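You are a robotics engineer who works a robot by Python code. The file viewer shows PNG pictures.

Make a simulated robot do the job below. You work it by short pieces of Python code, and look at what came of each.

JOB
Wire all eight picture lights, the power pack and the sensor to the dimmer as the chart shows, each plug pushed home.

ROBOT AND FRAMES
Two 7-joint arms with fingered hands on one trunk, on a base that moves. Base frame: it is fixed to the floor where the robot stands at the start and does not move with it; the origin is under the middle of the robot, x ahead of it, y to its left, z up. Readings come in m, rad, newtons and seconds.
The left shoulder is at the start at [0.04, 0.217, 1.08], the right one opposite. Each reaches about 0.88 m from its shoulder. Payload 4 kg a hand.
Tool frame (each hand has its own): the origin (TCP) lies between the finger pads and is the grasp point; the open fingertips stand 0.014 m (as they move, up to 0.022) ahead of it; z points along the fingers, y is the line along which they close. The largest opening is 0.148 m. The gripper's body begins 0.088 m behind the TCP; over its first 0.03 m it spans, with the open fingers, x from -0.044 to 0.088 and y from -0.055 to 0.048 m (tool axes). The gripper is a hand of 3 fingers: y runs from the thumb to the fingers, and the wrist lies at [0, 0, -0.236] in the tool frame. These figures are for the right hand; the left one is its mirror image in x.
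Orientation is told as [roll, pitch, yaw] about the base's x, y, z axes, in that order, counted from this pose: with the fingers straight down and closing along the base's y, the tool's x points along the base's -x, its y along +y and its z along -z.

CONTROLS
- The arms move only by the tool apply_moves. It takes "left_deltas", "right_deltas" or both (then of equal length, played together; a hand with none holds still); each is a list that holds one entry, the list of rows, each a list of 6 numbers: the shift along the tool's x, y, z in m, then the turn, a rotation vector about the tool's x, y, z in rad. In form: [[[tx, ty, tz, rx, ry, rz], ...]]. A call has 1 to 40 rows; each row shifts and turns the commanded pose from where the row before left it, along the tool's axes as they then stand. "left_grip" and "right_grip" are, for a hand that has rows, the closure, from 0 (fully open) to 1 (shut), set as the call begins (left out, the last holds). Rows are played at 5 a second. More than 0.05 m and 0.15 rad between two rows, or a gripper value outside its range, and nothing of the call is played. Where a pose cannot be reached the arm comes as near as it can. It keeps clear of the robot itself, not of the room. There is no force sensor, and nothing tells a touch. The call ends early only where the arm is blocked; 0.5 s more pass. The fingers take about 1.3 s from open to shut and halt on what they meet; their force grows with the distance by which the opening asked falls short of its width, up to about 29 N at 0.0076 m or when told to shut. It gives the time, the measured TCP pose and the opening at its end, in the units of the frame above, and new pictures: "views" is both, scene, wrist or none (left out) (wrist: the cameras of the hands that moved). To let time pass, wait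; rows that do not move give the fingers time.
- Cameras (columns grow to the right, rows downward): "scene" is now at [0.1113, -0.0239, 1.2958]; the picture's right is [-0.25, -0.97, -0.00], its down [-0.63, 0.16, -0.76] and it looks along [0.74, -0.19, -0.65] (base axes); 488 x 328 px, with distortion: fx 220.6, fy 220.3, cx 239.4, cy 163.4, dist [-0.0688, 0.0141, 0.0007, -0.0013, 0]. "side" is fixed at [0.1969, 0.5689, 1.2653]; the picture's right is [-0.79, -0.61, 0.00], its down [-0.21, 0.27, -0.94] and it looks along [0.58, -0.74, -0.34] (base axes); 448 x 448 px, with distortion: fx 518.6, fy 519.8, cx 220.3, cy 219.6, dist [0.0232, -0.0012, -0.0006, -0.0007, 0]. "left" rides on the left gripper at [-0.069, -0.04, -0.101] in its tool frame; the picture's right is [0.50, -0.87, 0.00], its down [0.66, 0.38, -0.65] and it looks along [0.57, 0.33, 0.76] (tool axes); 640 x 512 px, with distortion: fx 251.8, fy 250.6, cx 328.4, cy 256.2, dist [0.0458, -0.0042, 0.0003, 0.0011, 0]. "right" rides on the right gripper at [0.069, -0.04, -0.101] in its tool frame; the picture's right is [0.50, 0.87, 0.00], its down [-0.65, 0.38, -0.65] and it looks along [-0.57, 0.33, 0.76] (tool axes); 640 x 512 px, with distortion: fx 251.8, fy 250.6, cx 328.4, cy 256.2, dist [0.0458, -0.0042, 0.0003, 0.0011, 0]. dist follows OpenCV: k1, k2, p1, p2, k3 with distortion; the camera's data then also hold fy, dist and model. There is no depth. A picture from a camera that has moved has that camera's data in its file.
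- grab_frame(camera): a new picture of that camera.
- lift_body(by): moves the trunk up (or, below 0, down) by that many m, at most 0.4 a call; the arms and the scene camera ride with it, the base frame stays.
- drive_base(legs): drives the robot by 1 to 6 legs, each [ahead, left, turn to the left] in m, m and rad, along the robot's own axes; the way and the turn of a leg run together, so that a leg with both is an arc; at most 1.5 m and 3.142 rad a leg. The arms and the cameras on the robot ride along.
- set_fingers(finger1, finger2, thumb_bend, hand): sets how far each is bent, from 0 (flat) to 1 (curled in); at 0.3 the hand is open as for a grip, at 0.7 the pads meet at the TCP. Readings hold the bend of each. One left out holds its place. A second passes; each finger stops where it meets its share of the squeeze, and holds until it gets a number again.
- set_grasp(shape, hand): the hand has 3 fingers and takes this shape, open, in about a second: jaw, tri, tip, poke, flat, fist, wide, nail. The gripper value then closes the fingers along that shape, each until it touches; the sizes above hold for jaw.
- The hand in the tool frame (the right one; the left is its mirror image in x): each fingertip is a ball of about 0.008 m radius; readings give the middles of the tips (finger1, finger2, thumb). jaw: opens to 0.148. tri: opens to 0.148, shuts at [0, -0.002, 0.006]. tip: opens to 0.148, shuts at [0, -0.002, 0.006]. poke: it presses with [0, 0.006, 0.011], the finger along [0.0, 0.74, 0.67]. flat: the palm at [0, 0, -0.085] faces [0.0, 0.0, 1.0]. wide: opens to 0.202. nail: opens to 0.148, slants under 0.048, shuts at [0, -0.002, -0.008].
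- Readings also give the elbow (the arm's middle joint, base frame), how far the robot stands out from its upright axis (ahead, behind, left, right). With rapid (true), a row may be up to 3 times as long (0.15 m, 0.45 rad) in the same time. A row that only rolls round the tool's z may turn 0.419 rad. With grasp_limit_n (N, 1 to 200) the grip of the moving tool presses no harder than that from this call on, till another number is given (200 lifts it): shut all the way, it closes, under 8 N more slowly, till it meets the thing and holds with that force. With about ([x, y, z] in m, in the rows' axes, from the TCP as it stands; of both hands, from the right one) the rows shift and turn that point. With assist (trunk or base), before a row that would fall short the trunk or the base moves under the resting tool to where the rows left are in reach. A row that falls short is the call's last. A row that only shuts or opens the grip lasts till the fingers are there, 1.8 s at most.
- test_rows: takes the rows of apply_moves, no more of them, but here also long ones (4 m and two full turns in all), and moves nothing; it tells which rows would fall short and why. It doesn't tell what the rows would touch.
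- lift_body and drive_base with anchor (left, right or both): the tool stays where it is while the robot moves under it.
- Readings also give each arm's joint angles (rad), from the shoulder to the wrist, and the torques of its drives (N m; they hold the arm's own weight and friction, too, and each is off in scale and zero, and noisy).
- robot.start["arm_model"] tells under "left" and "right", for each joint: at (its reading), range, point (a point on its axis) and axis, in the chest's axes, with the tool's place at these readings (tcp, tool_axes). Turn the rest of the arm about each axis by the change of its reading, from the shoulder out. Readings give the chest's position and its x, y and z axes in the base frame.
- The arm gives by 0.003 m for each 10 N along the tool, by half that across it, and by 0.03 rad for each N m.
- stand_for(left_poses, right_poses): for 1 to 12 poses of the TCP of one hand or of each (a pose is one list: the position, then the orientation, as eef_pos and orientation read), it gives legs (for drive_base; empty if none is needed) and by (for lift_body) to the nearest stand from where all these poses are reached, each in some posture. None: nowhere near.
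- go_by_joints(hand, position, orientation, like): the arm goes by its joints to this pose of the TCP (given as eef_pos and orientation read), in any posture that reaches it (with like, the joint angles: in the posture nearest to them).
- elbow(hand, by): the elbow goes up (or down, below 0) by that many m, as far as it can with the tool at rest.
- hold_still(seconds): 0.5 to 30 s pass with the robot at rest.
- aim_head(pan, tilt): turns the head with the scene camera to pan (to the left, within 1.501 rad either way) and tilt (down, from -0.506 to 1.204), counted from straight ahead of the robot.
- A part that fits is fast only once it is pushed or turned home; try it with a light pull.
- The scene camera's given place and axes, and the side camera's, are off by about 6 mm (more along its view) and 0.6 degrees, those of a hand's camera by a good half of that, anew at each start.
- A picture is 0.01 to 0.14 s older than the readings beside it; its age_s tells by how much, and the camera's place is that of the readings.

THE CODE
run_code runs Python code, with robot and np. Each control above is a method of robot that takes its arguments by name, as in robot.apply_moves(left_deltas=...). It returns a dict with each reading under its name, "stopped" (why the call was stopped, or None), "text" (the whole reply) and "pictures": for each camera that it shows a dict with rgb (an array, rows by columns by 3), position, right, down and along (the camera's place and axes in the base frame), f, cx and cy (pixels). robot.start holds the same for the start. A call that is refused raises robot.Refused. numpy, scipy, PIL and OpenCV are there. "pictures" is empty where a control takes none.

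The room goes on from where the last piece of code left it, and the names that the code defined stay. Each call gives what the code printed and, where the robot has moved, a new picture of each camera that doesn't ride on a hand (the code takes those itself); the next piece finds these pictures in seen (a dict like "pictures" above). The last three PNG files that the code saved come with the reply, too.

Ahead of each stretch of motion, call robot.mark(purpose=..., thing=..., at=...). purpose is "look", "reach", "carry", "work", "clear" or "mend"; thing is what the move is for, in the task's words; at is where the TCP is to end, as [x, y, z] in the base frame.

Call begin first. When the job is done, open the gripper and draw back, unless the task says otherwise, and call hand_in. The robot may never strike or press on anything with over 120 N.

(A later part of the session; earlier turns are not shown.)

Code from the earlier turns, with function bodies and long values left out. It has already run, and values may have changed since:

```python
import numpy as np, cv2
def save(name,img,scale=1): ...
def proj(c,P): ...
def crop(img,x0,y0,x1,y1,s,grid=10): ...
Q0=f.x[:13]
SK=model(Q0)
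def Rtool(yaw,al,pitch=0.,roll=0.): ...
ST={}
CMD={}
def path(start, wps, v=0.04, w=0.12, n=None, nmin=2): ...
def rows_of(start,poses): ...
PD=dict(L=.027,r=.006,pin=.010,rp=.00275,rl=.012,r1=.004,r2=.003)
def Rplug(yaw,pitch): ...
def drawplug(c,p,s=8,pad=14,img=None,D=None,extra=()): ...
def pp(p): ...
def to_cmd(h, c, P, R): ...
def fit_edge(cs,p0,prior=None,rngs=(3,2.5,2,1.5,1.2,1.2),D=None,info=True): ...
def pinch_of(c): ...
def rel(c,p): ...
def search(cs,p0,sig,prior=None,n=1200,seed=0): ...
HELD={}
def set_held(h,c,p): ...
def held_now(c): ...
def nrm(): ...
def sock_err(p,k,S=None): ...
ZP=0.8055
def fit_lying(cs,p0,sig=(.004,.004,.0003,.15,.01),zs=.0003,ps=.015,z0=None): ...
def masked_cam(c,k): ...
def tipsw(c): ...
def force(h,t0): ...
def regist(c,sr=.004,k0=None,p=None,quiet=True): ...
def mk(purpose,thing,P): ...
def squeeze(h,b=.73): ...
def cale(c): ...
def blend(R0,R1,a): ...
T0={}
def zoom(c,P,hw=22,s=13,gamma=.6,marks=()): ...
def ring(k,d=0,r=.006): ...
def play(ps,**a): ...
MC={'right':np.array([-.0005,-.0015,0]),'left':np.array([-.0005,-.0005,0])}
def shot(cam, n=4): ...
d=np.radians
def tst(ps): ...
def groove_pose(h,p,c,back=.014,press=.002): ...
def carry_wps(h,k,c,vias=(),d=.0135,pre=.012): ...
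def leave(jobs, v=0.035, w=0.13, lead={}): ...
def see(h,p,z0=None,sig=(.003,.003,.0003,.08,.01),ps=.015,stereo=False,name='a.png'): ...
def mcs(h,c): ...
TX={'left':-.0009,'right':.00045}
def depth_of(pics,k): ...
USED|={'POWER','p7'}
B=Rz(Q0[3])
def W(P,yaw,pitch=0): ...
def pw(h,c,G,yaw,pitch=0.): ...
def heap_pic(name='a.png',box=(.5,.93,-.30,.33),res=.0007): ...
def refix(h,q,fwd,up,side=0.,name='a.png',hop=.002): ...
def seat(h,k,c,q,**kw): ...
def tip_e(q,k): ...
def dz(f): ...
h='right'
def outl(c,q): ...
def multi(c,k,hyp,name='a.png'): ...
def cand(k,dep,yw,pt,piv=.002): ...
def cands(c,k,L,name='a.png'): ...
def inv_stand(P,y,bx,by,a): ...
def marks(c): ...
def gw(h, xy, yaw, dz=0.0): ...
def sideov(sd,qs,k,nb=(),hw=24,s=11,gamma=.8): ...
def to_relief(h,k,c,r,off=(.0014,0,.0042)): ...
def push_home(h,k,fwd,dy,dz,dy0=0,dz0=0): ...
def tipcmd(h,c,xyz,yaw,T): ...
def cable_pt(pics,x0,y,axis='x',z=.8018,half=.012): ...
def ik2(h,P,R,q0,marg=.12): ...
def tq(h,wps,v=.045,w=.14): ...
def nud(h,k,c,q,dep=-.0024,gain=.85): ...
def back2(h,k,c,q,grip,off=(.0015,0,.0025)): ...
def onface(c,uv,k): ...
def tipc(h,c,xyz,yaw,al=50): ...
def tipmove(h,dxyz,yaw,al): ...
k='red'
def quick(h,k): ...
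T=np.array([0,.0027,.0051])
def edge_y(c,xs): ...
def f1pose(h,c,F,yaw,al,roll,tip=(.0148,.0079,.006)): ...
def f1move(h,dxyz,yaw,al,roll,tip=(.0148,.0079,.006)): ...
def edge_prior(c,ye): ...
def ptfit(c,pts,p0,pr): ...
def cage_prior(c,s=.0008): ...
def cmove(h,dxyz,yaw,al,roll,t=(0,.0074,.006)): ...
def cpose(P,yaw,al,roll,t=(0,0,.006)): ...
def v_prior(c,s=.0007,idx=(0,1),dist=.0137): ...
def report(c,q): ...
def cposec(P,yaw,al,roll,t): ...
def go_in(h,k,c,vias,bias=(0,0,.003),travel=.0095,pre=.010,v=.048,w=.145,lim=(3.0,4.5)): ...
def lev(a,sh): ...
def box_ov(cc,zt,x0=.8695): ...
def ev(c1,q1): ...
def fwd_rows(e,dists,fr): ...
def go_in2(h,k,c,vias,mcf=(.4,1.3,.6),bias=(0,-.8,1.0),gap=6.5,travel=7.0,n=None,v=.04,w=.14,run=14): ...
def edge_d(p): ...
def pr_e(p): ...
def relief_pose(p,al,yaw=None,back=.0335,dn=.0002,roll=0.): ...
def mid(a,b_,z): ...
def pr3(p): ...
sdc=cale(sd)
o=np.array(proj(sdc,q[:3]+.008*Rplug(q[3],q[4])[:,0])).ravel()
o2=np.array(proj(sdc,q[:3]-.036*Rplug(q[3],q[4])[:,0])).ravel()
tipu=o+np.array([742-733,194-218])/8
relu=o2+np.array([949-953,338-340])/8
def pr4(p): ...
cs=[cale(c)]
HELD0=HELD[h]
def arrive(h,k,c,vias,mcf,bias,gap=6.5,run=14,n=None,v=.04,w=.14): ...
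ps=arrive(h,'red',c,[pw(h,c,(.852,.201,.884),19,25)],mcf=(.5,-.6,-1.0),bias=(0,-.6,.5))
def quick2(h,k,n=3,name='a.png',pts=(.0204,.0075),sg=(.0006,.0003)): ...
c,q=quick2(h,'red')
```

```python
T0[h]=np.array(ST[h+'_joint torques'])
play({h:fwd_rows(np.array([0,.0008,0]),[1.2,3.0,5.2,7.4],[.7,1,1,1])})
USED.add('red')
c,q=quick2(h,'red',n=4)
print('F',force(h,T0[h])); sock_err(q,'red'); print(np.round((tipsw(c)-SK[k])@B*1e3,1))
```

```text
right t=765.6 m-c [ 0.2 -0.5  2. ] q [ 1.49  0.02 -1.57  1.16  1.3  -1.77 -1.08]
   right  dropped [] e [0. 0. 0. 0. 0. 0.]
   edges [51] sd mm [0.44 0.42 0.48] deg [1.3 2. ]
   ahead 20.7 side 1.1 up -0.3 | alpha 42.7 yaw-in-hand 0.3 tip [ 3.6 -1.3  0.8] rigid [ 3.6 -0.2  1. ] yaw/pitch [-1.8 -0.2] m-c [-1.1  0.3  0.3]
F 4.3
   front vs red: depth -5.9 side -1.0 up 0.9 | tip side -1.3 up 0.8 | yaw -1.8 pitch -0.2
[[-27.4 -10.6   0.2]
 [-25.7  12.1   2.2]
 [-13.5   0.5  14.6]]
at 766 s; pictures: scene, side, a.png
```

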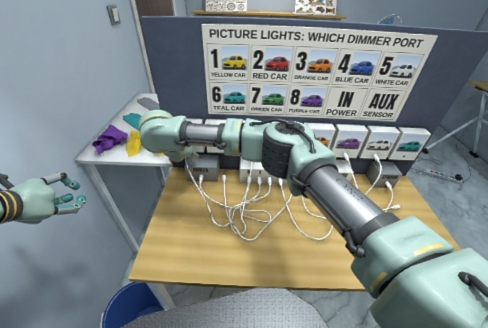

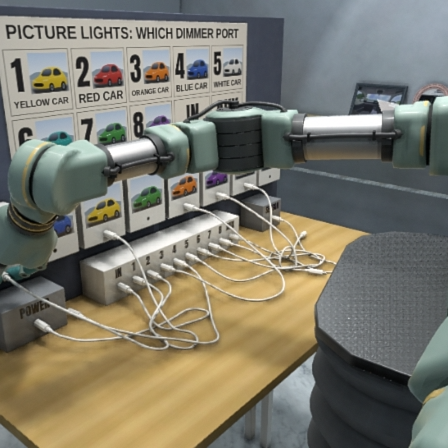

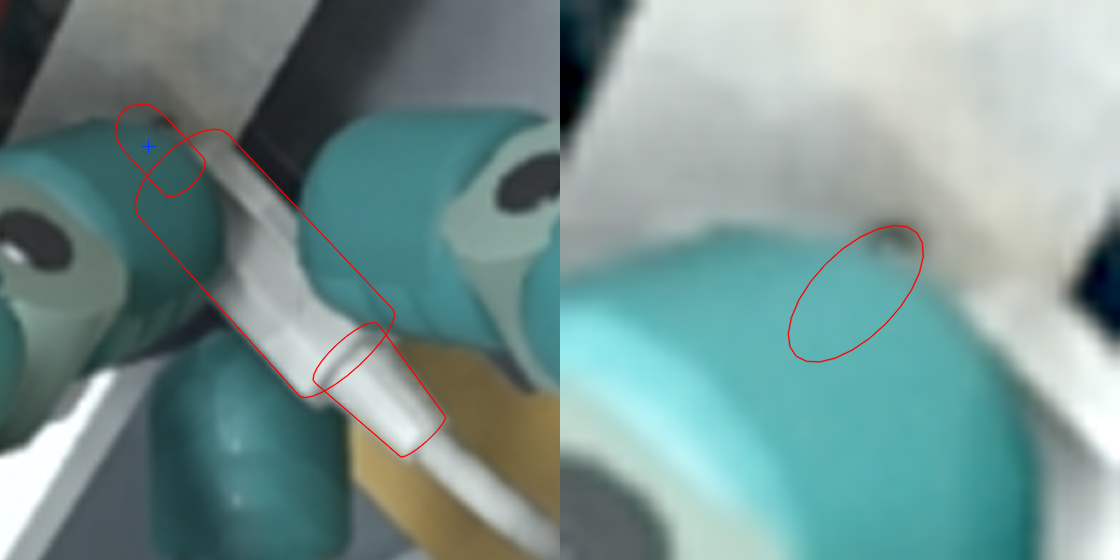

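```python
play({h:fwd_rows(np.array([0,.0006,.0006]),[1.8,3.6,4.6],[.7,1,1])})
c,q=quick2(h,'red',n=4)
print('F',force(h,T0[h])); sock_err(q,'red'); print(np.round((tipsw(c)-SK[k])@B*1e3,1))
dz('back_path')
```

```text
right t=766.5 m-c [-1.8  1.5  2.3] q [ 1.49  0.01 -1.57  1.14  1.3  -1.76 -1.1 ]
   right  dropped [] e [0. 0. 0. 0. 0. 0.]
   edges [63] sd mm [0.32 0.32 0.48] deg [1.2 2. ]
   ahead 20.6 side 1.1 up 0.3 | alpha 42.3 yaw-in-hand 0.6 tip [ 4.8 -0.9  0. ] rigid [5.6 0.5 0.2] yaw/pitch [-2.   0.1] m-c [-3.6  1.6  0.1]
F 8.3
   front vs red: depth -4.7 side -0.6 up 0.0 | tip side -0.9 up 0.0 | yaw -2.0 pitch 0.1
[[-26.2  -9.7  -1. ]
 [-24.3  12.3   0.4]
 [-11.4   1.2  13.7]]
back_path (h, k, c, q) CMD h BINARY_SUBSCR UNPACK_SEQUENCE =>Pc, Rc; toolof c CALL UNPACK_SEQUENCE =>Pt, Rt; toolof c False CALL 0 BINARY_SUBSCR =>Pm, q; None 3 BINARY_SLICE SK k BINARY_SUBSCR - nrm CALL @ =>dep; Rz Q0 3 BINARY_SUBSCR CALL =>B; SK k BINARY_SUBSCR dep 0.0325 - nrm CALL * + BUILD_LIST (0, 0, -0.0012) LIST_EXTEND + =>Gt, Gt; Pt, Rt BUILD_LIST (0, 0.003, 0.006) LIST_EXTEND @ + - =>dd, B; T Pm, Pc - @ =>mc, B; T MC h BINARY_SUBSCR @ =>m0; Pc, dd + B, mc 0 BINARY_SUBSCR m0 0 BINARY_SUBSCR - mc 1 BINARY_SUBSCR m0 1 BINARY_SUBSCR - 0.5 * mc 2 BINARY_SUBSCR m0 2 BINARY_SUBSCR - 0.7 * BUILD_LIST @ + =>E, Pc; nrm CALL mc 0 BINARY_SUBSCR 0.0015 - * + =>A; A Rc BUILD_TUPLE A Rc BUILD_TUPLE BUILD_LIST (0.25, 0.6, 0.88, 1.0) GET_ITER a SWAP BUILD_LIST SWAP GET_ITER to L2 =>a; A E A - a * + Rc BUILD_TUPLE LIST_APPEND to L1 END_FOR POP_TOP SWAP =>a; + RETURN_VALUE SWAP POP_TOP SWAP =>a; RERAISE
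at 767 s; pictures: scene, side, a.png
```

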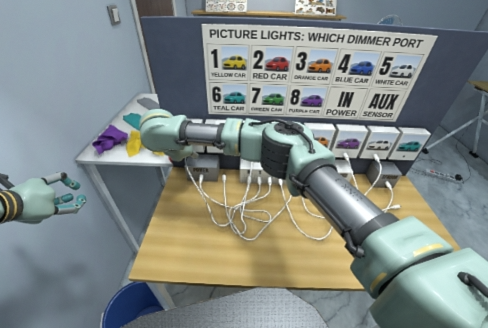

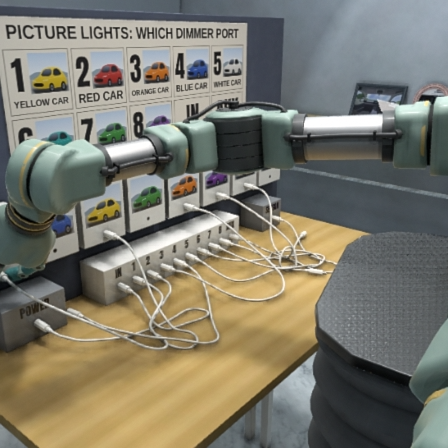

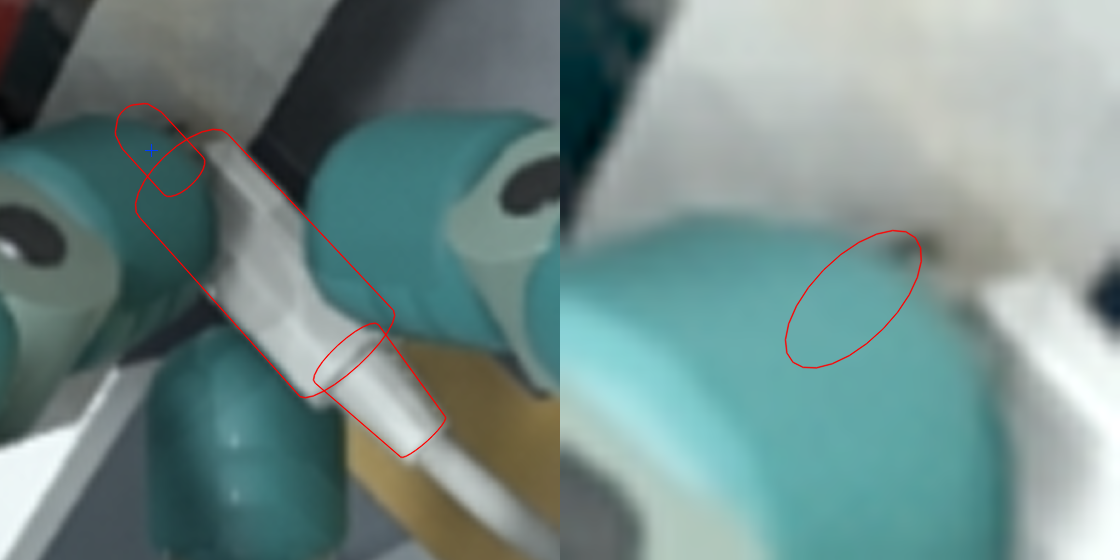

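```python
def back3(h,k,c,al=50,grip=.868,mce=(1.0,0,.3),tgt=(-36.6,0,0),relieve=.002):
    Pc,Rc=CMD[h]; t=np.array([TX[h],.0022,.005])
    R=Rtool(Q0[3],d(al)); G=SK[k]+B@np.array(tgt)*1e-3
    E=to_cmd(h,c,G-R@t,R); E=(E[0]+mcs(h,c)-B@np.array(mce)*1e-3,E[1])
    A=Pc-relieve*nrm(); g0=A+Rc@t; g1=E[0]+E[1]@t
    ps=[(Pc-.4*relieve*nrm(),Rc),(A,Rc)]
    for a in (.25,.6,.88,1.):
        Ra=blend(Rc,E[1],a); ps.append((g0+(g1-g0)*a-Ra@t,Ra))
    mk('reach',k+' plug: strain relief',E[0])
    play({h:ps},**{h+'_grip':grip})
    return regist(shot(h,5))
c=back3(h,'red',c)
qs=multi(c,'red',[(.06,0,.004),(.15,0,.003)])
```

```text
right t=768.9 m-c [ 1.5 -1.6 -0.1] q [ 1.47  0.04 -1.63  1.31  1.18 -1.82 -0.93]
   right  dropped [] e [0. 0. 0. 0. 0. 0.]
   edges [65] sd mm [0.38 0.23 0.4 ] deg [0.8 1.1]
   front vs red: depth -4.1 side -0.7 up -0.5 | tip side -0.6 up 0.0 | yaw 0.5 pitch 3.1
   edges [65] sd mm [0.38 0.24 0.41] deg [0.8 1.2]
   front vs red: depth -3.7 side -0.6 up -0.7 | tip side -0.8 up 0.4 | yaw -1.5 pitch 6.5
[[-37.1, -1.0, -2.3], [-36.5, 0.3, -4.4]] pinch [-35.5  -0.7  -0.8] [[-38.2, -16.6, -7.2], [-38.0, 15.5, -6.2], [-21.8, 0.8, 13.6]] m-c [ 2.1 -0.7 -0.5] -0.1 r [18.6 17.6] t [0.6 0.9] z [7.1 6.5]
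at 769 s; pictures: scene, side, c.png, a.png
```

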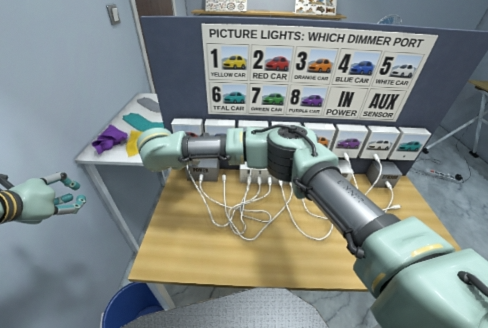

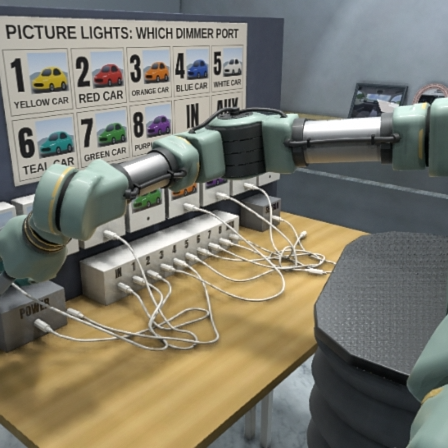

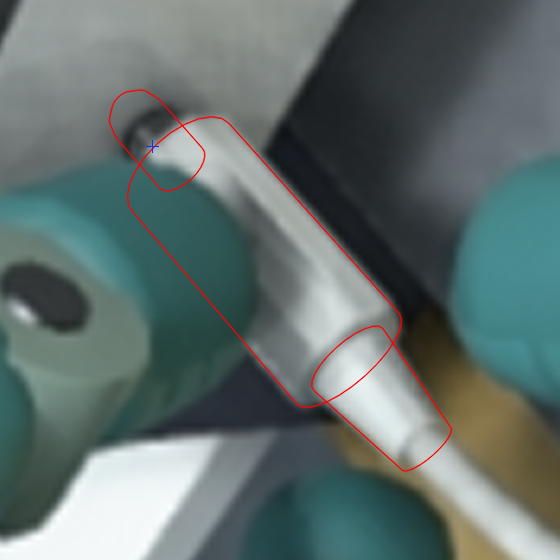

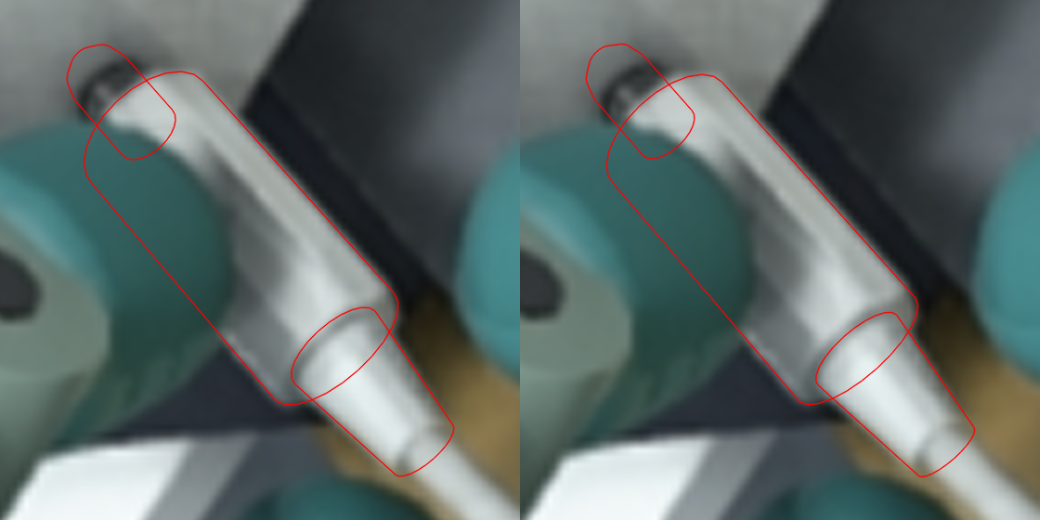

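```python
squeeze(h)
c=regist(shot(h,5))
qs=multi(c,'red',[(.0,0,.005),(.08,0,.005)])
```

```text
tips [[7.8, 2.9, 5.0], [-8.2, 2.4, 5.2], [-1.1, -17.6, 6.2]]
   right  dropped [] e [0. 0. 0. 0. 0. 0.]
   edges [30] sd mm [0.49 0.25 0.42] deg [1.  1.2]
   front vs red: depth -3.9 side -0.7 up -0.2 | tip side -0.6 up -0.2 | yaw 0.6 pitch 0.1
   edges [30] sd mm [0.49 0.26 0.42] deg [1.  1.3]
   front vs red: depth -3.5 side -0.5 up -0.4 | tip side -0.6 up 0.3 | yaw -0.5 pitch 3.9
[[-36.9, -1.0, -0.3], [-36.5, -0.2, -2.7]] pinch [-37.6  -0.6  -0.6] [[-38.1, -7.9, -1.1], [-37.6, 8.1, -0.9], [-24.0, 1.0, 13.8]] m-c [-0.  -0.5 -0.3] 0.4 r [8.2 8.3] t [1.4 2. ] z [5.  5.2]
at 770 s; pictures: scene, side, c.png, a.png
```

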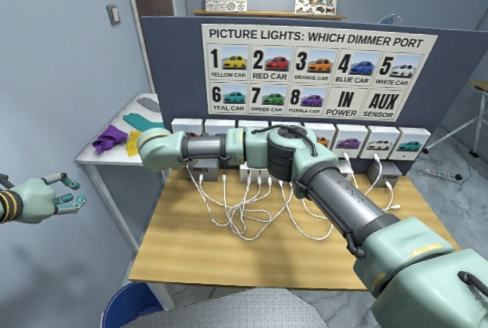

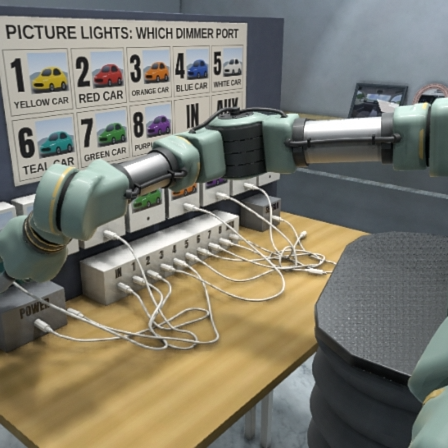

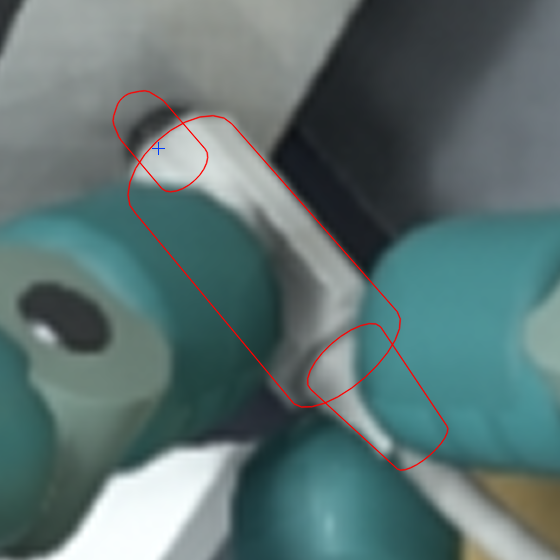

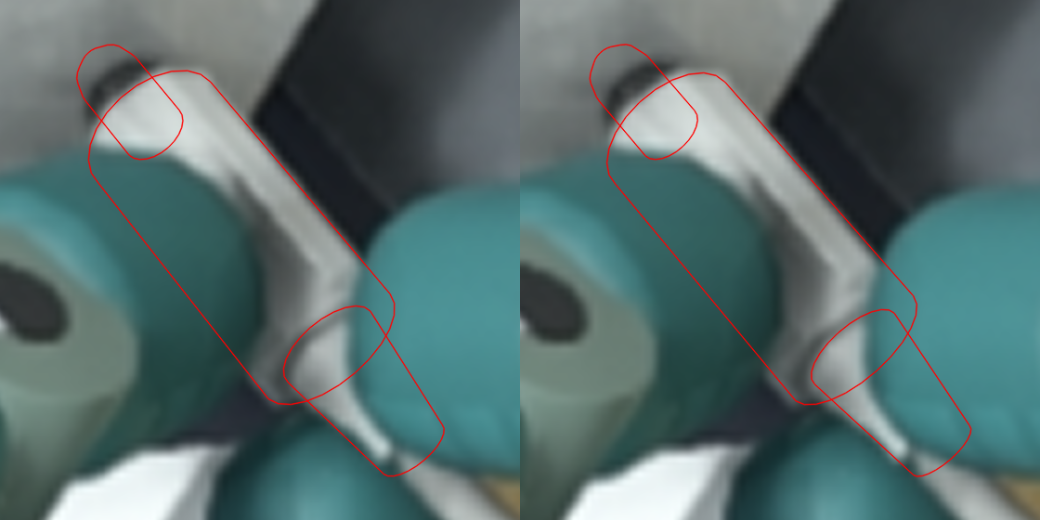

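```python
c=push_home(h,'red',13,-1.8,.8)
print(np.round((tipsw(c)-SK[k])@B*1e3,1).tolist(), np.round(mcs(h,c)@B*1e3,1))
```

```text
right t=771.8 m-c [-6.1  2.4 -1.3] q [ 1.47  0.04 -1.63  1.28  1.18 -1.78 -0.98]
   right  dropped [] e [0. 0. 0. 0. 0. 0.]
F 15.1
[-37.  -0.   0.] [-34.5   0.    0. ] [-33.   0.   0.] pinch [-31.6   1.2   0.3] [[-34.9, -2.9, -2.5], [-31.7, 12.9, -0.7], [-17.8, 2.9, 14.5]] m-c [-7.   3.  -0.2] 3.0 r [ 7.1 11.1] t [-3.4  3.1] z [4.3 5.6]
[[-34.9, -2.9, -2.5], [-31.7, 12.9, -0.7], [-17.8, 2.9, 14.5]] [-7.   3.  -0.2]
at 772 s; pictures: scene, side, a.png
```

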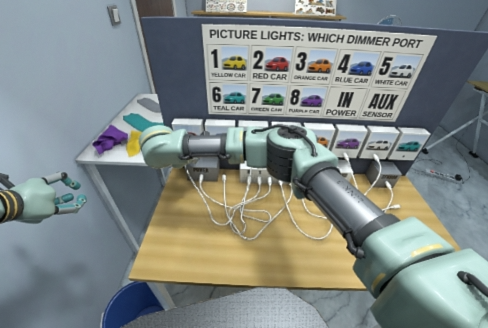

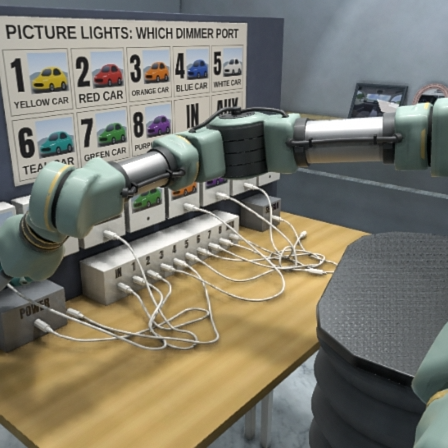

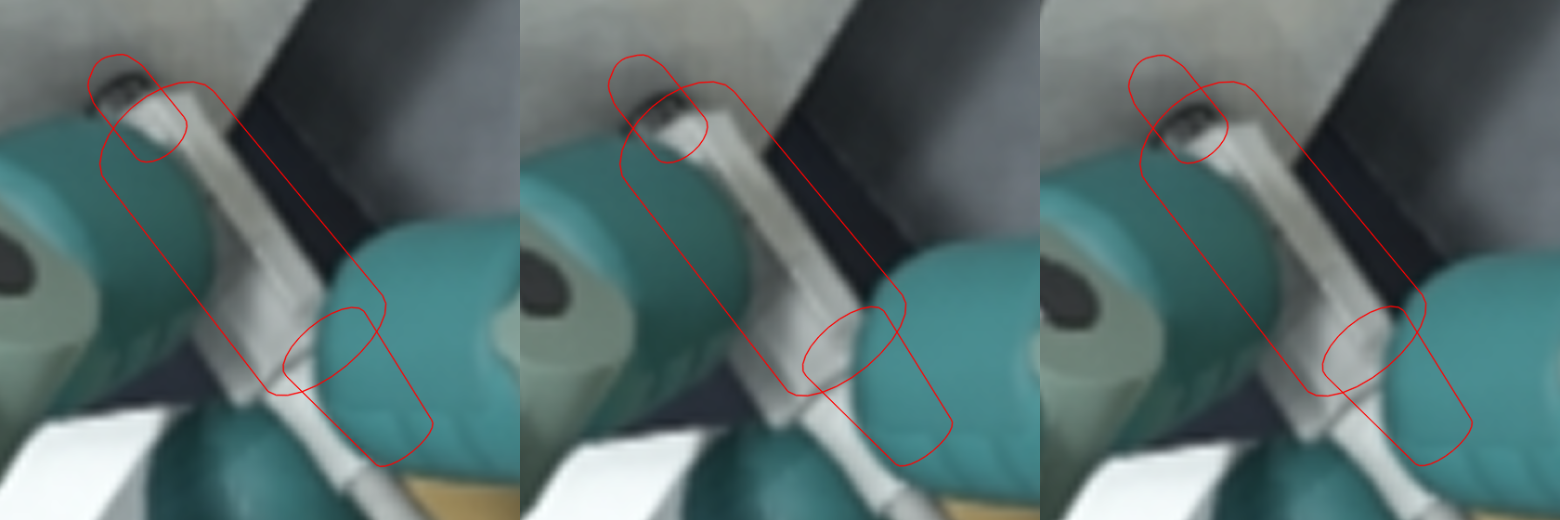

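```python
Pc,Rc=CMD[h]
play({h:[(Pc+B@np.array(x)*1e-3,Rc) for x in [(-3,-.8,.2),(-5.5,-2.0,.5)]]})
c=regist(shot(h,5)); print('F',force(h,T0[h]))
cands(c,k,((-.004,0,0),(-.004,0,d(-4)),(-.004,0,d(4))))
dz('cands'); dz('cand')
```

```text
right t=772.7 m-c [-3.1  2.  -1. ] q [ 1.47  0.05 -1.63  1.3   1.18 -1.79 -0.96]
   right  dropped [] e [0. 0. 0. 0. 0. 0.]
F 8.7
[-37.  -0.   0.] [-36.9   0.    2.7] [-36.9   0.   -2.7] pinch [-33.8  -1.1  -2.1] [[-37.6, -5.3, -3.6], [-33.6, 11.9, -1.4], [-20.0, 0.6, 12.2]] m-c [-3.6  2.7 -3. ] 4.4 r [ 7.  11.6] t [-2.8  5. ] z [3.1 4.8]
cands (c, k, L, name='a.png') BUILD_LIST =>ims; L GET_ITER to L2 UNPACK_SEQUENCE =>dep, yw; =>pt; cand k, dep yw, pt CALL =>x, ims; append|self cv2 resize|self drawplug cale c CALL x 10 8 ('s', 'pad') CALL_KW (520, 520) CALL CALL POP_TOP print np round|self relief x, k CALL 1000.0 * 1 CALL ' ' ('end',) CALL_KW POP_TOP to L1 END_FOR POP_TOP print 'pinch' np round|self pinch_pt c 'cam' BINARY_SUBSCR c, k CALL 1000.0 * 1 CALL np round|self tipsw c CALL SK k BINARY_SUBSCR - B @ 1000.0 * 1 CALL tolist|self CALL 'm-c' np round|self mcs c 'cam' BINARY_SUBSCR c CALL B @ 1000.0 * 1 CALL defl c CALL rt c 'cam' BINARY_SUBSCR CALL CALL POP_TOP save name np hstack|self ims CALL CALL POP_TOP None
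cand (k, dep, yw, pt, piv=0.002) Rplug Q0 3 BINARY_SUBSCR yw + pt CALL None None BUILD_SLICE 0 BUILD_TUPLE BINARY_SUBSCR =>X; np r_ SK k BINARY_SUBSCR piv nrm CALL * + dep, piv - X * + Q0 3 BINARY_SUBSCR yw + pt BUILD_TUPLE BINARY_SUBSCR RETURN_VALUE
at 773 s; pictures: scene, side, a.png
```

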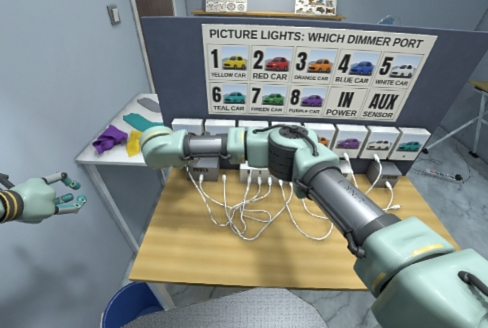

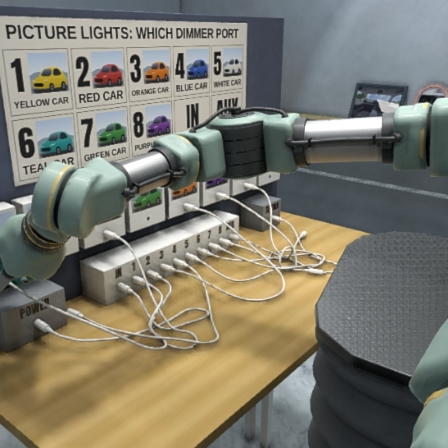

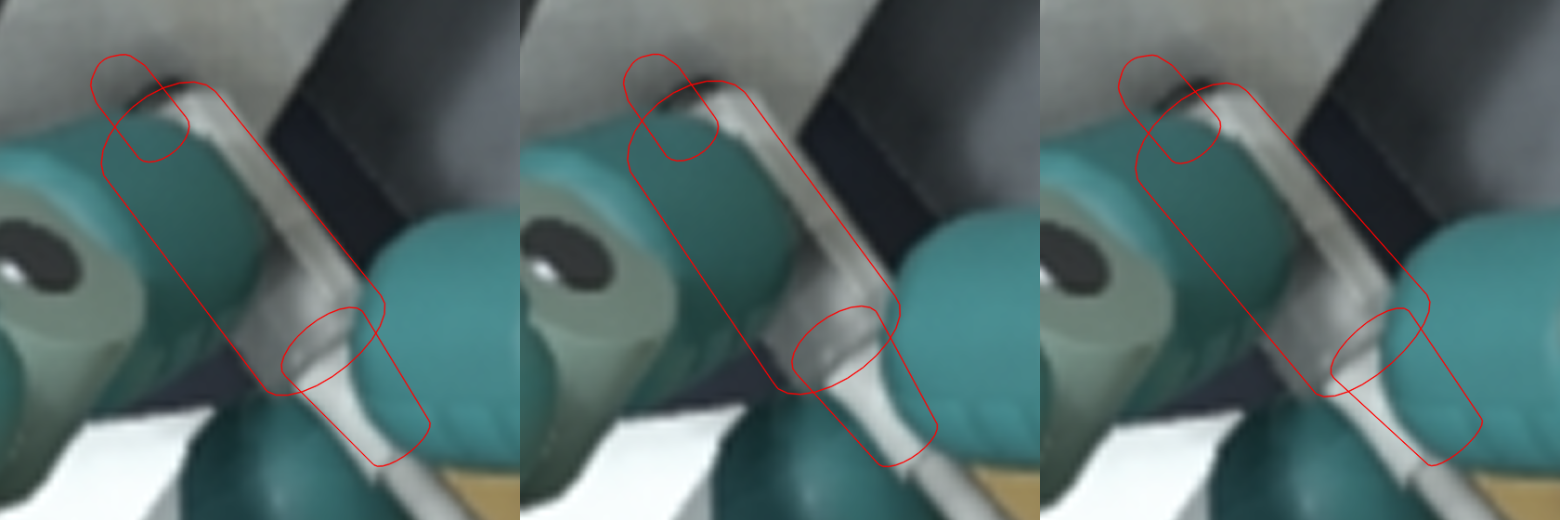

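```python
Pc,Rc=CMD[h]
play({h:[(Pc+B@np.array(x)*1e-3,Rc) for x in [(0,-1.8,.9),(.3,-3.0,1.4),(1.5,-3.2,1.3),(3.8,-3.5,1.0),(6.4,-3.8,.8),(8.2,-4.0,.7)]]})
c=regist(shot(h,5)); print('F',force(h,T0[h]))
cands(c,k,((-.004,0,0),(-.0015,0,0),(0,0,0)))
```

```text
right t=774.1 m-c [-7.2  4.2 -0. ] q [ 1.47  0.06 -1.63  1.3   1.17 -1.78 -0.98]
   right  dropped [] e [0. 0. 0. 0. 0. 0.]
F 13.7
[-37.  -0.   0.] [-34.5   0.    0. ] [-33.   0.   0.] pinch [-29.2  -2.8   0.7] [[-31.7, -7.3, -0.7], [-27.9, 8.7, 2.5], [-15.5, -1.1, 15.0]] m-c [-7.3  5.  -1. ] 7.0 r [6.7 9.5] t [-1.8  5.6] z [3.9 4.9]
at 774 s; pictures: scene, side, a.png
```

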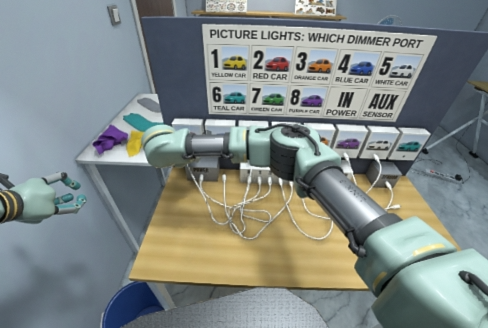

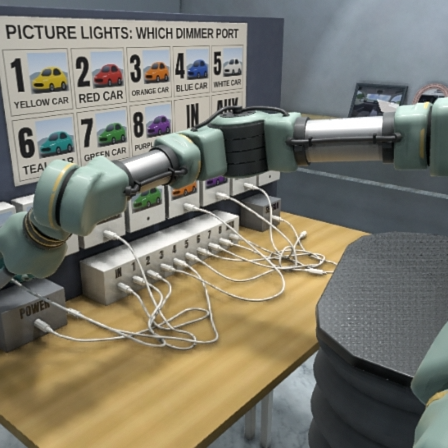

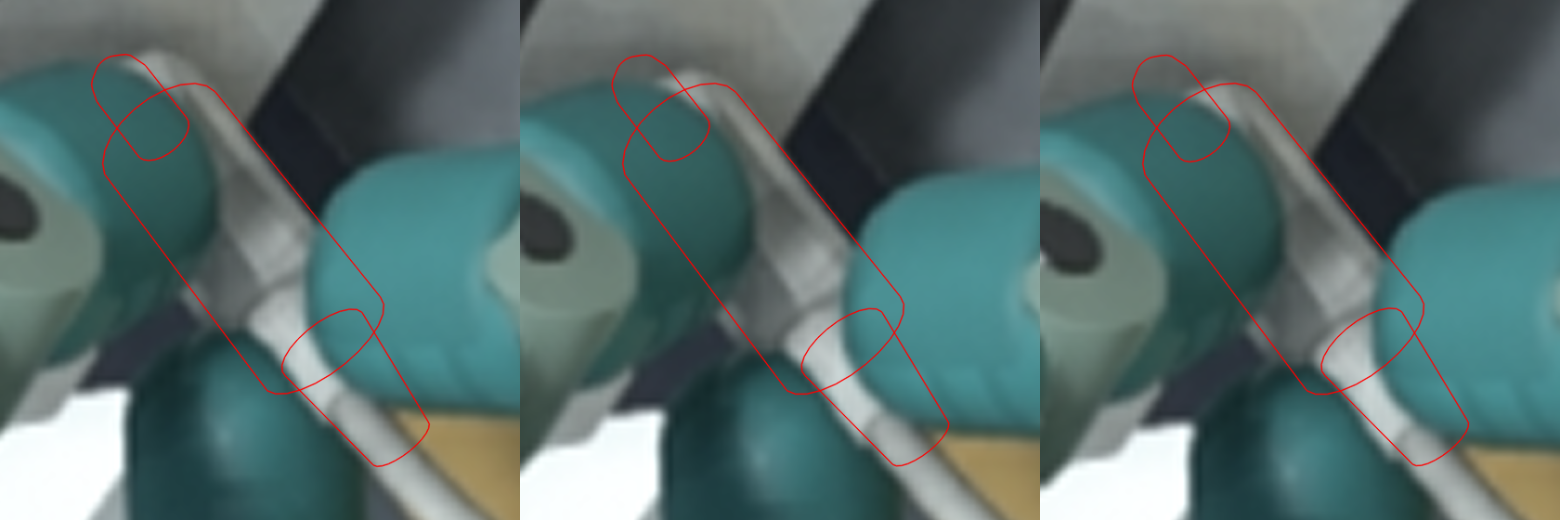

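```python
dz('ease'); print(T)
sc,sd=heap_pic('a.png',box=(0.58,0.93,-0.12,0.28),res=.0005)
q,cs=fit_lying([c,sd],np.array([.90,.108,ZP,d(8),0]))
save('b.png',np.hstack([drawplug(cs[0],q,pad=22),drawplug(cs[1],q,pad=22)]))
pblue=q.copy()
```

```text
ease (h, k) CMD h BINARY_SUBSCR UNPACK_SEQUENCE =>Pc, Rc; meas h CALL 0 BINARY_SUBSCR Pc - nrm CALL @ =>mc, Pc; mc 0.003 - nrm CALL * + =>A; Pc, A 2 * + 3 / Rc BUILD_TUPLE A, Rc BUILD_TUPLE BUILD_LIST A 0.017 nrm CALL * - BUILD_LIST (0, 0, 0.015) LIST_EXTEND + Rc BUILD_TUPLE BUILD_TUPLE RETURN_VALUE
[0.     0.0027 0.0051]
   edges [183, 38] sd mm [0.14 0.07 0.3 ] deg [0.2 0.7]
front [0.8961 0.1092 0.8053] yaw 5.4 pitch -0.1
at 774 s; pictures: a.png, b.png
```

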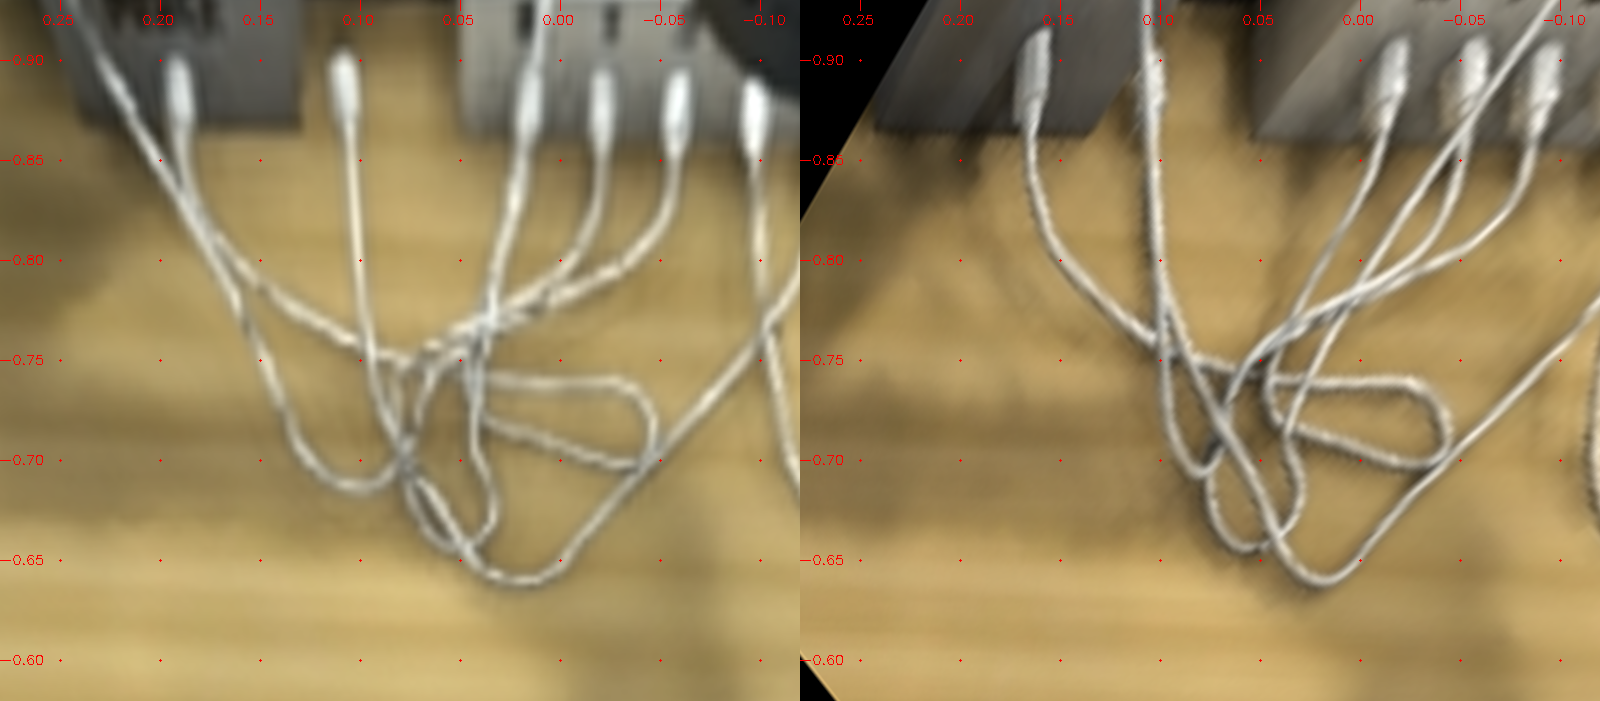

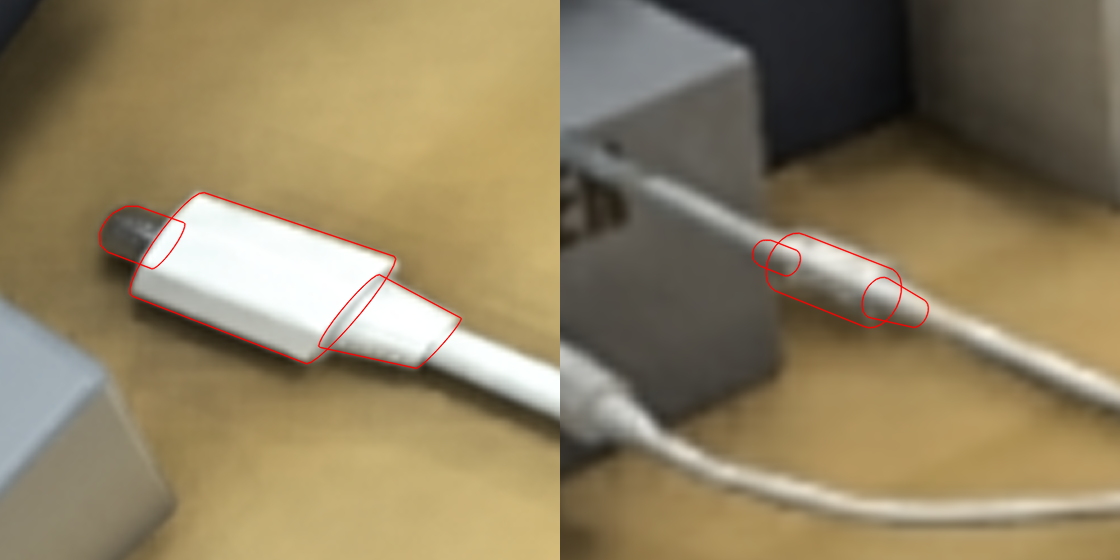

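```python
G=groove_pose(h,pblue,c,back=.018,press=.0022)
G=(G[0]+mcs(h,c)-np.array([.0008,-.0006,.0003]),G[1])
print(np.round(G[0],4))
Rg=G[1]
wps=[(np.array([.848,.165,.948]),blend(CMD[h][1],Rg,.5))]
ps=leave({h:('red',wps)})[h]
print(len(ps),[np.round(p[0],3) for p in ps])
ps2=path(ps[-1],[(np.array([.855,.112,.905]),Rg),(G[0]+[-.007,-.002,.018],Rg),G],v=.035)
print(len(ps2),[np.round(p[0],3) for p in ps2])
tst({h:ps+ps2})
```

```text
[0.876  0.1079 0.8207]
6 [array([0.875, 0.215, 0.928]), array([0.872, 0.215, 0.928]), array([0.86 , 0.216, 0.938]), array([0.852, 0.211, 0.945]), array([0.848, 0.184, 0.948]), array([0.848, 0.165, 0.948])]
6 [array([0.849, 0.149, 0.941]), array([0.852, 0.122, 0.922]), array([0.856, 0.111, 0.897]), array([0.863, 0.107, 0.865]), array([0.87 , 0.106, 0.835]), array([0.876, 0.108, 0.821])]
12 rows: every row is in reach
right fingertips at the last pose, as now bent (base frame): [[0.878, 0.102, 0.815], [0.88, 0.119, 0.819], [0.894, 0.109, 0.831]]
at 774 s; pictures: scene, side
```

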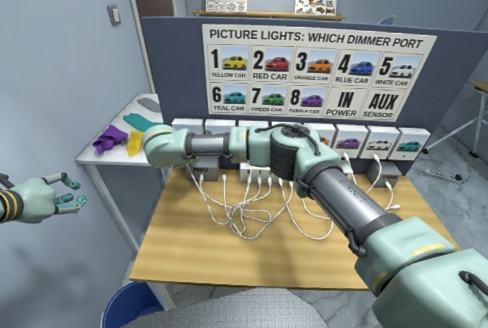

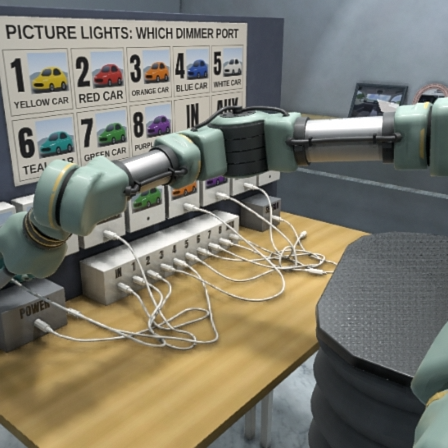

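```python
for i,dy in enumerate((.003,.0045,.0045,.003)): ps[i]=(ps[i][0]+[0,dy,0],ps[i][1])
mk('clear','red light plug',ps[-1][0])
play({h:ps[:2]})
play({h:ps[2:]},right_grip=.878)
cA=regist(shot(h,3))
ps2=path(CMD[h],[(np.array([.855,.112,.905]),Rg),(G[0]+[-.007,-.002,.018],Rg),(G[0]+[-.001,0,.004],Rg),G],n=7)
mk('reach','blue light plug',G[0])
play({h:ps2},right_grip=.98)
c=regist(shot(h,4))
q,cs=fit_lying([c],pblue,sig=(.002,.002,.0003,.06,.01))
ev(c,q); print(np.round((tipsw(c)-q[:3])@Rplug(q[3],0)*1e3,1))
save('a.png',np.hstack([drawplug(cs[0],q,pad=18),cv2.resize(c['rgb'],(700,560))]))
save('b.png',depth_of([cA],'red'))
```

```text
right t=775.1 m-c [ 0.5  0.7 -0.8] q [ 1.47  0.05 -1.63  1.31  1.17 -1.81 -0.95]
  right t=776.6 m-c [-0.1 -1.3  0.4] q [ 1.52  0.25 -1.65  1.65  1.25 -1.91 -0.85]
   right  dropped [] e [0. 0. 0. 0. 0. 0.]
  right t=778.6 m-c [ 0.4 -1.2  3.7] q [ 1.31  0.38 -1.73  1.58  0.86 -1.56 -1.  ]
   right  dropped [] e [0. 0. 0. 0. 0. 0.]
   edges [43] sd mm [0.3  0.27 0.33] deg [0.5 0.8]
front [0.8964 0.1092 0.8057] yaw 4.7 pitch 0.5
behind 20.1 side -0.4 tips above axis 9.0 defl 1.1 G [0.8762 0.108  0.8145] m-c [0.2 0.3 3.3]
[[-18.4  -7.6  12.9]
 [-18.    8.   12.7]
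 [ -9.2   0.4  22.7]]
   front vs red: depth -1.4 side 0.0 up -0.0 | tip side 0.0 up -0.0 | yaw -0.0 pitch 0.0
at 779 s; pictures: scene, side, a.png, b.png
```

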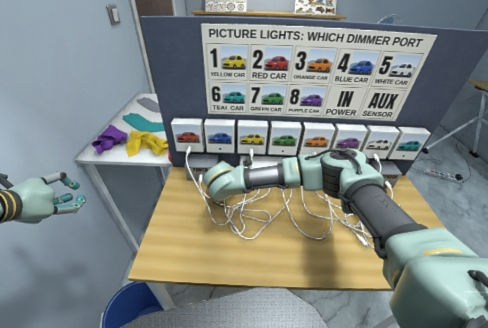

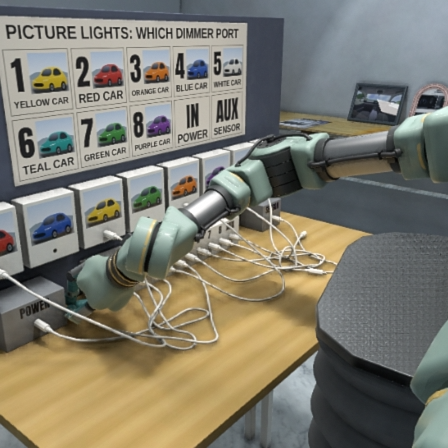

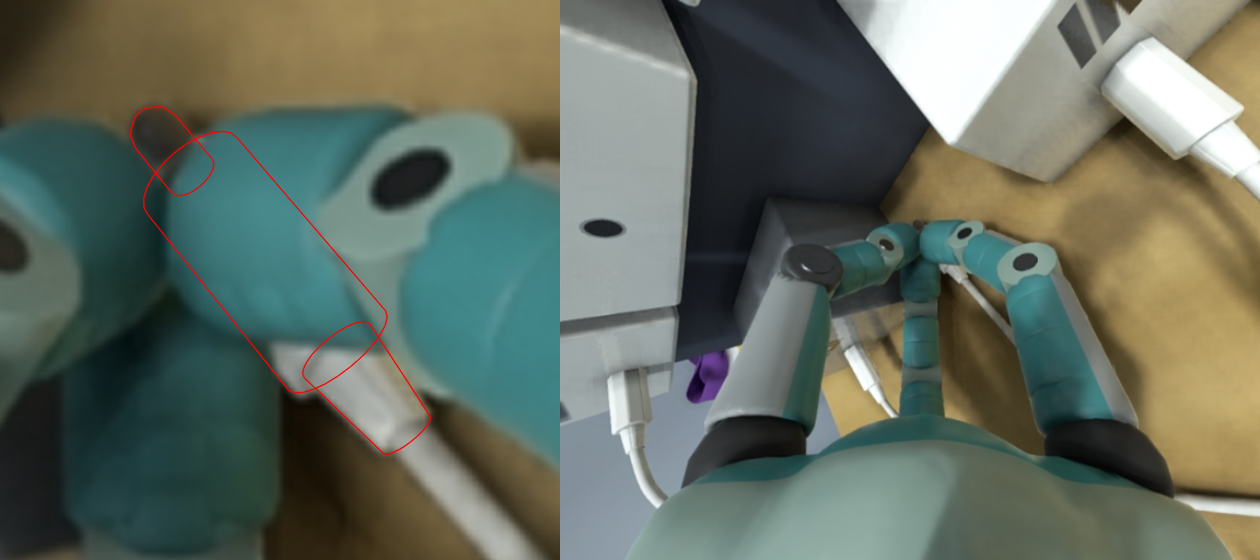

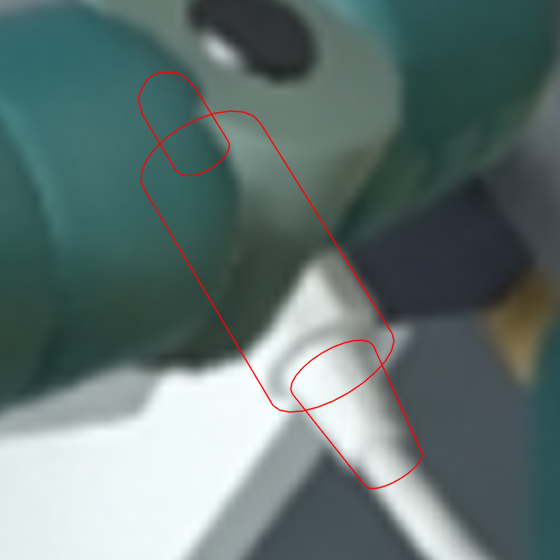

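```python
im=depth_of([c],'red')
Pc,Rc=CMD[h]; t=np.array([0,.005,.006]); g=Pc+Rc@t
R2=Rtool(d(6),d(44))
g2=g+np.array([-.050,-.003,.0012])
ps=path(CMD[h],[(g2-R2@t,R2)],n=5)
mk('work','blue light plug: draw it out of the gap',ps[-1][0])
play({h:ps})
c=regist(shot(h,4))
q,cs=fit_lying([c],pblue+[-.05,-.003,0,0,0],sig=(.004,.002,.0003,.08,.01))
ev(c,q); print(np.round((tipsw(c)-q[:3])@Rplug(q[3],0)*1e3,1))
save('a.png',np.hstack([drawplug(cs[0],q,pad=18),cv2.resize(c['rgb'],(700,560)),im]))
```

```text
front vs red: depth 0.2 side -0.1 up 0.8 | tip side -0.0 up 0.5 | yaw 0.3 pitch -2.1
  right t=780.3 m-c [ 1.8 -0.7 -0.8] q [ 1.31  0.42 -1.71  1.74  1.01 -1.68 -0.95]
   right  dropped [] e [0. 0. 0. 0. 0. 0.]
   edges [50] sd mm [0.31 0.25 0.35] deg [0.6 0.9]
front [0.8554 0.1087 0.8056] yaw 7.7 pitch 0.1
behind 29.2 side 0.2 tips above axis 5.9 defl 0.0 G [0.8264 0.1046 0.8114] m-c [ 0.6 -0.1 -1.1]
[[-27.2  -9.    6.8]
 [-26.6  10.5   6.1]
 [-16.9  -0.7  18.5]]
at 781 s; pictures: scene, side, a.png
```

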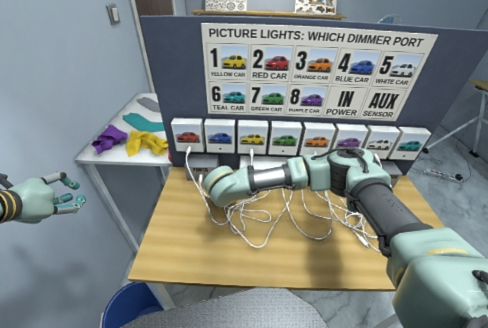

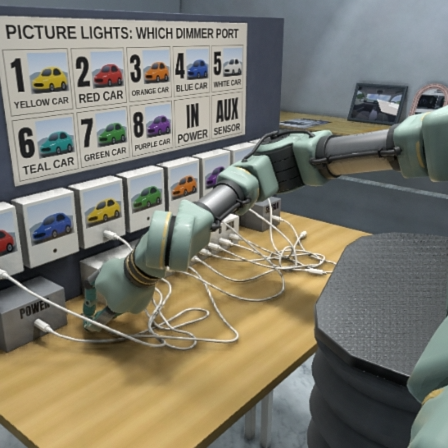

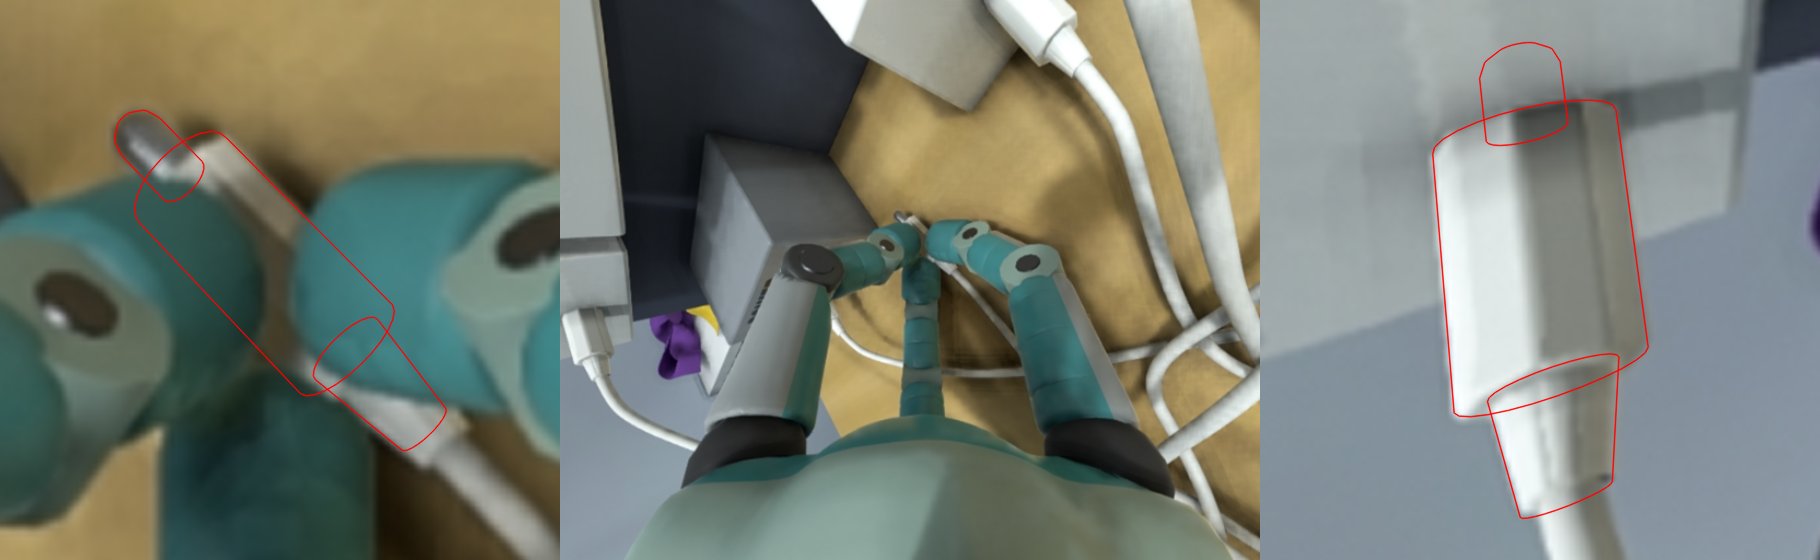

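```python
Pc,Rc=CMD[h]
mk('reach','blue light plug',Pc+[.008,0,-.005])
play({h:[(Pc+[0,0,.001],Rc),(Pc+[.003,.0003,.0015],Rc)]},right_grip=.882)
c,q=see(h,q)
ev(c,q)
```

```text
right t=781.6 m-c [ 2.6 -2.  -0.4] q [ 1.32  0.42 -1.71  1.73  1.01 -1.67 -0.96]
   right  dropped [] e [0. 0. 0. 0. 0. 0.]
   edges [130] sd mm [0.18 0.2  0.3 ] deg [0.4 0.7]
front [0.8513 0.1049 0.8054] yaw 2.7 pitch 0.0
behind 19.9 side -0.5 tips above axis 7.0 defl -0.9 G [0.8315 0.1044 0.8124] m-c [ 2.7 -0.6 -1.7]
at 782 s; pictures: scene, side, a.png
```

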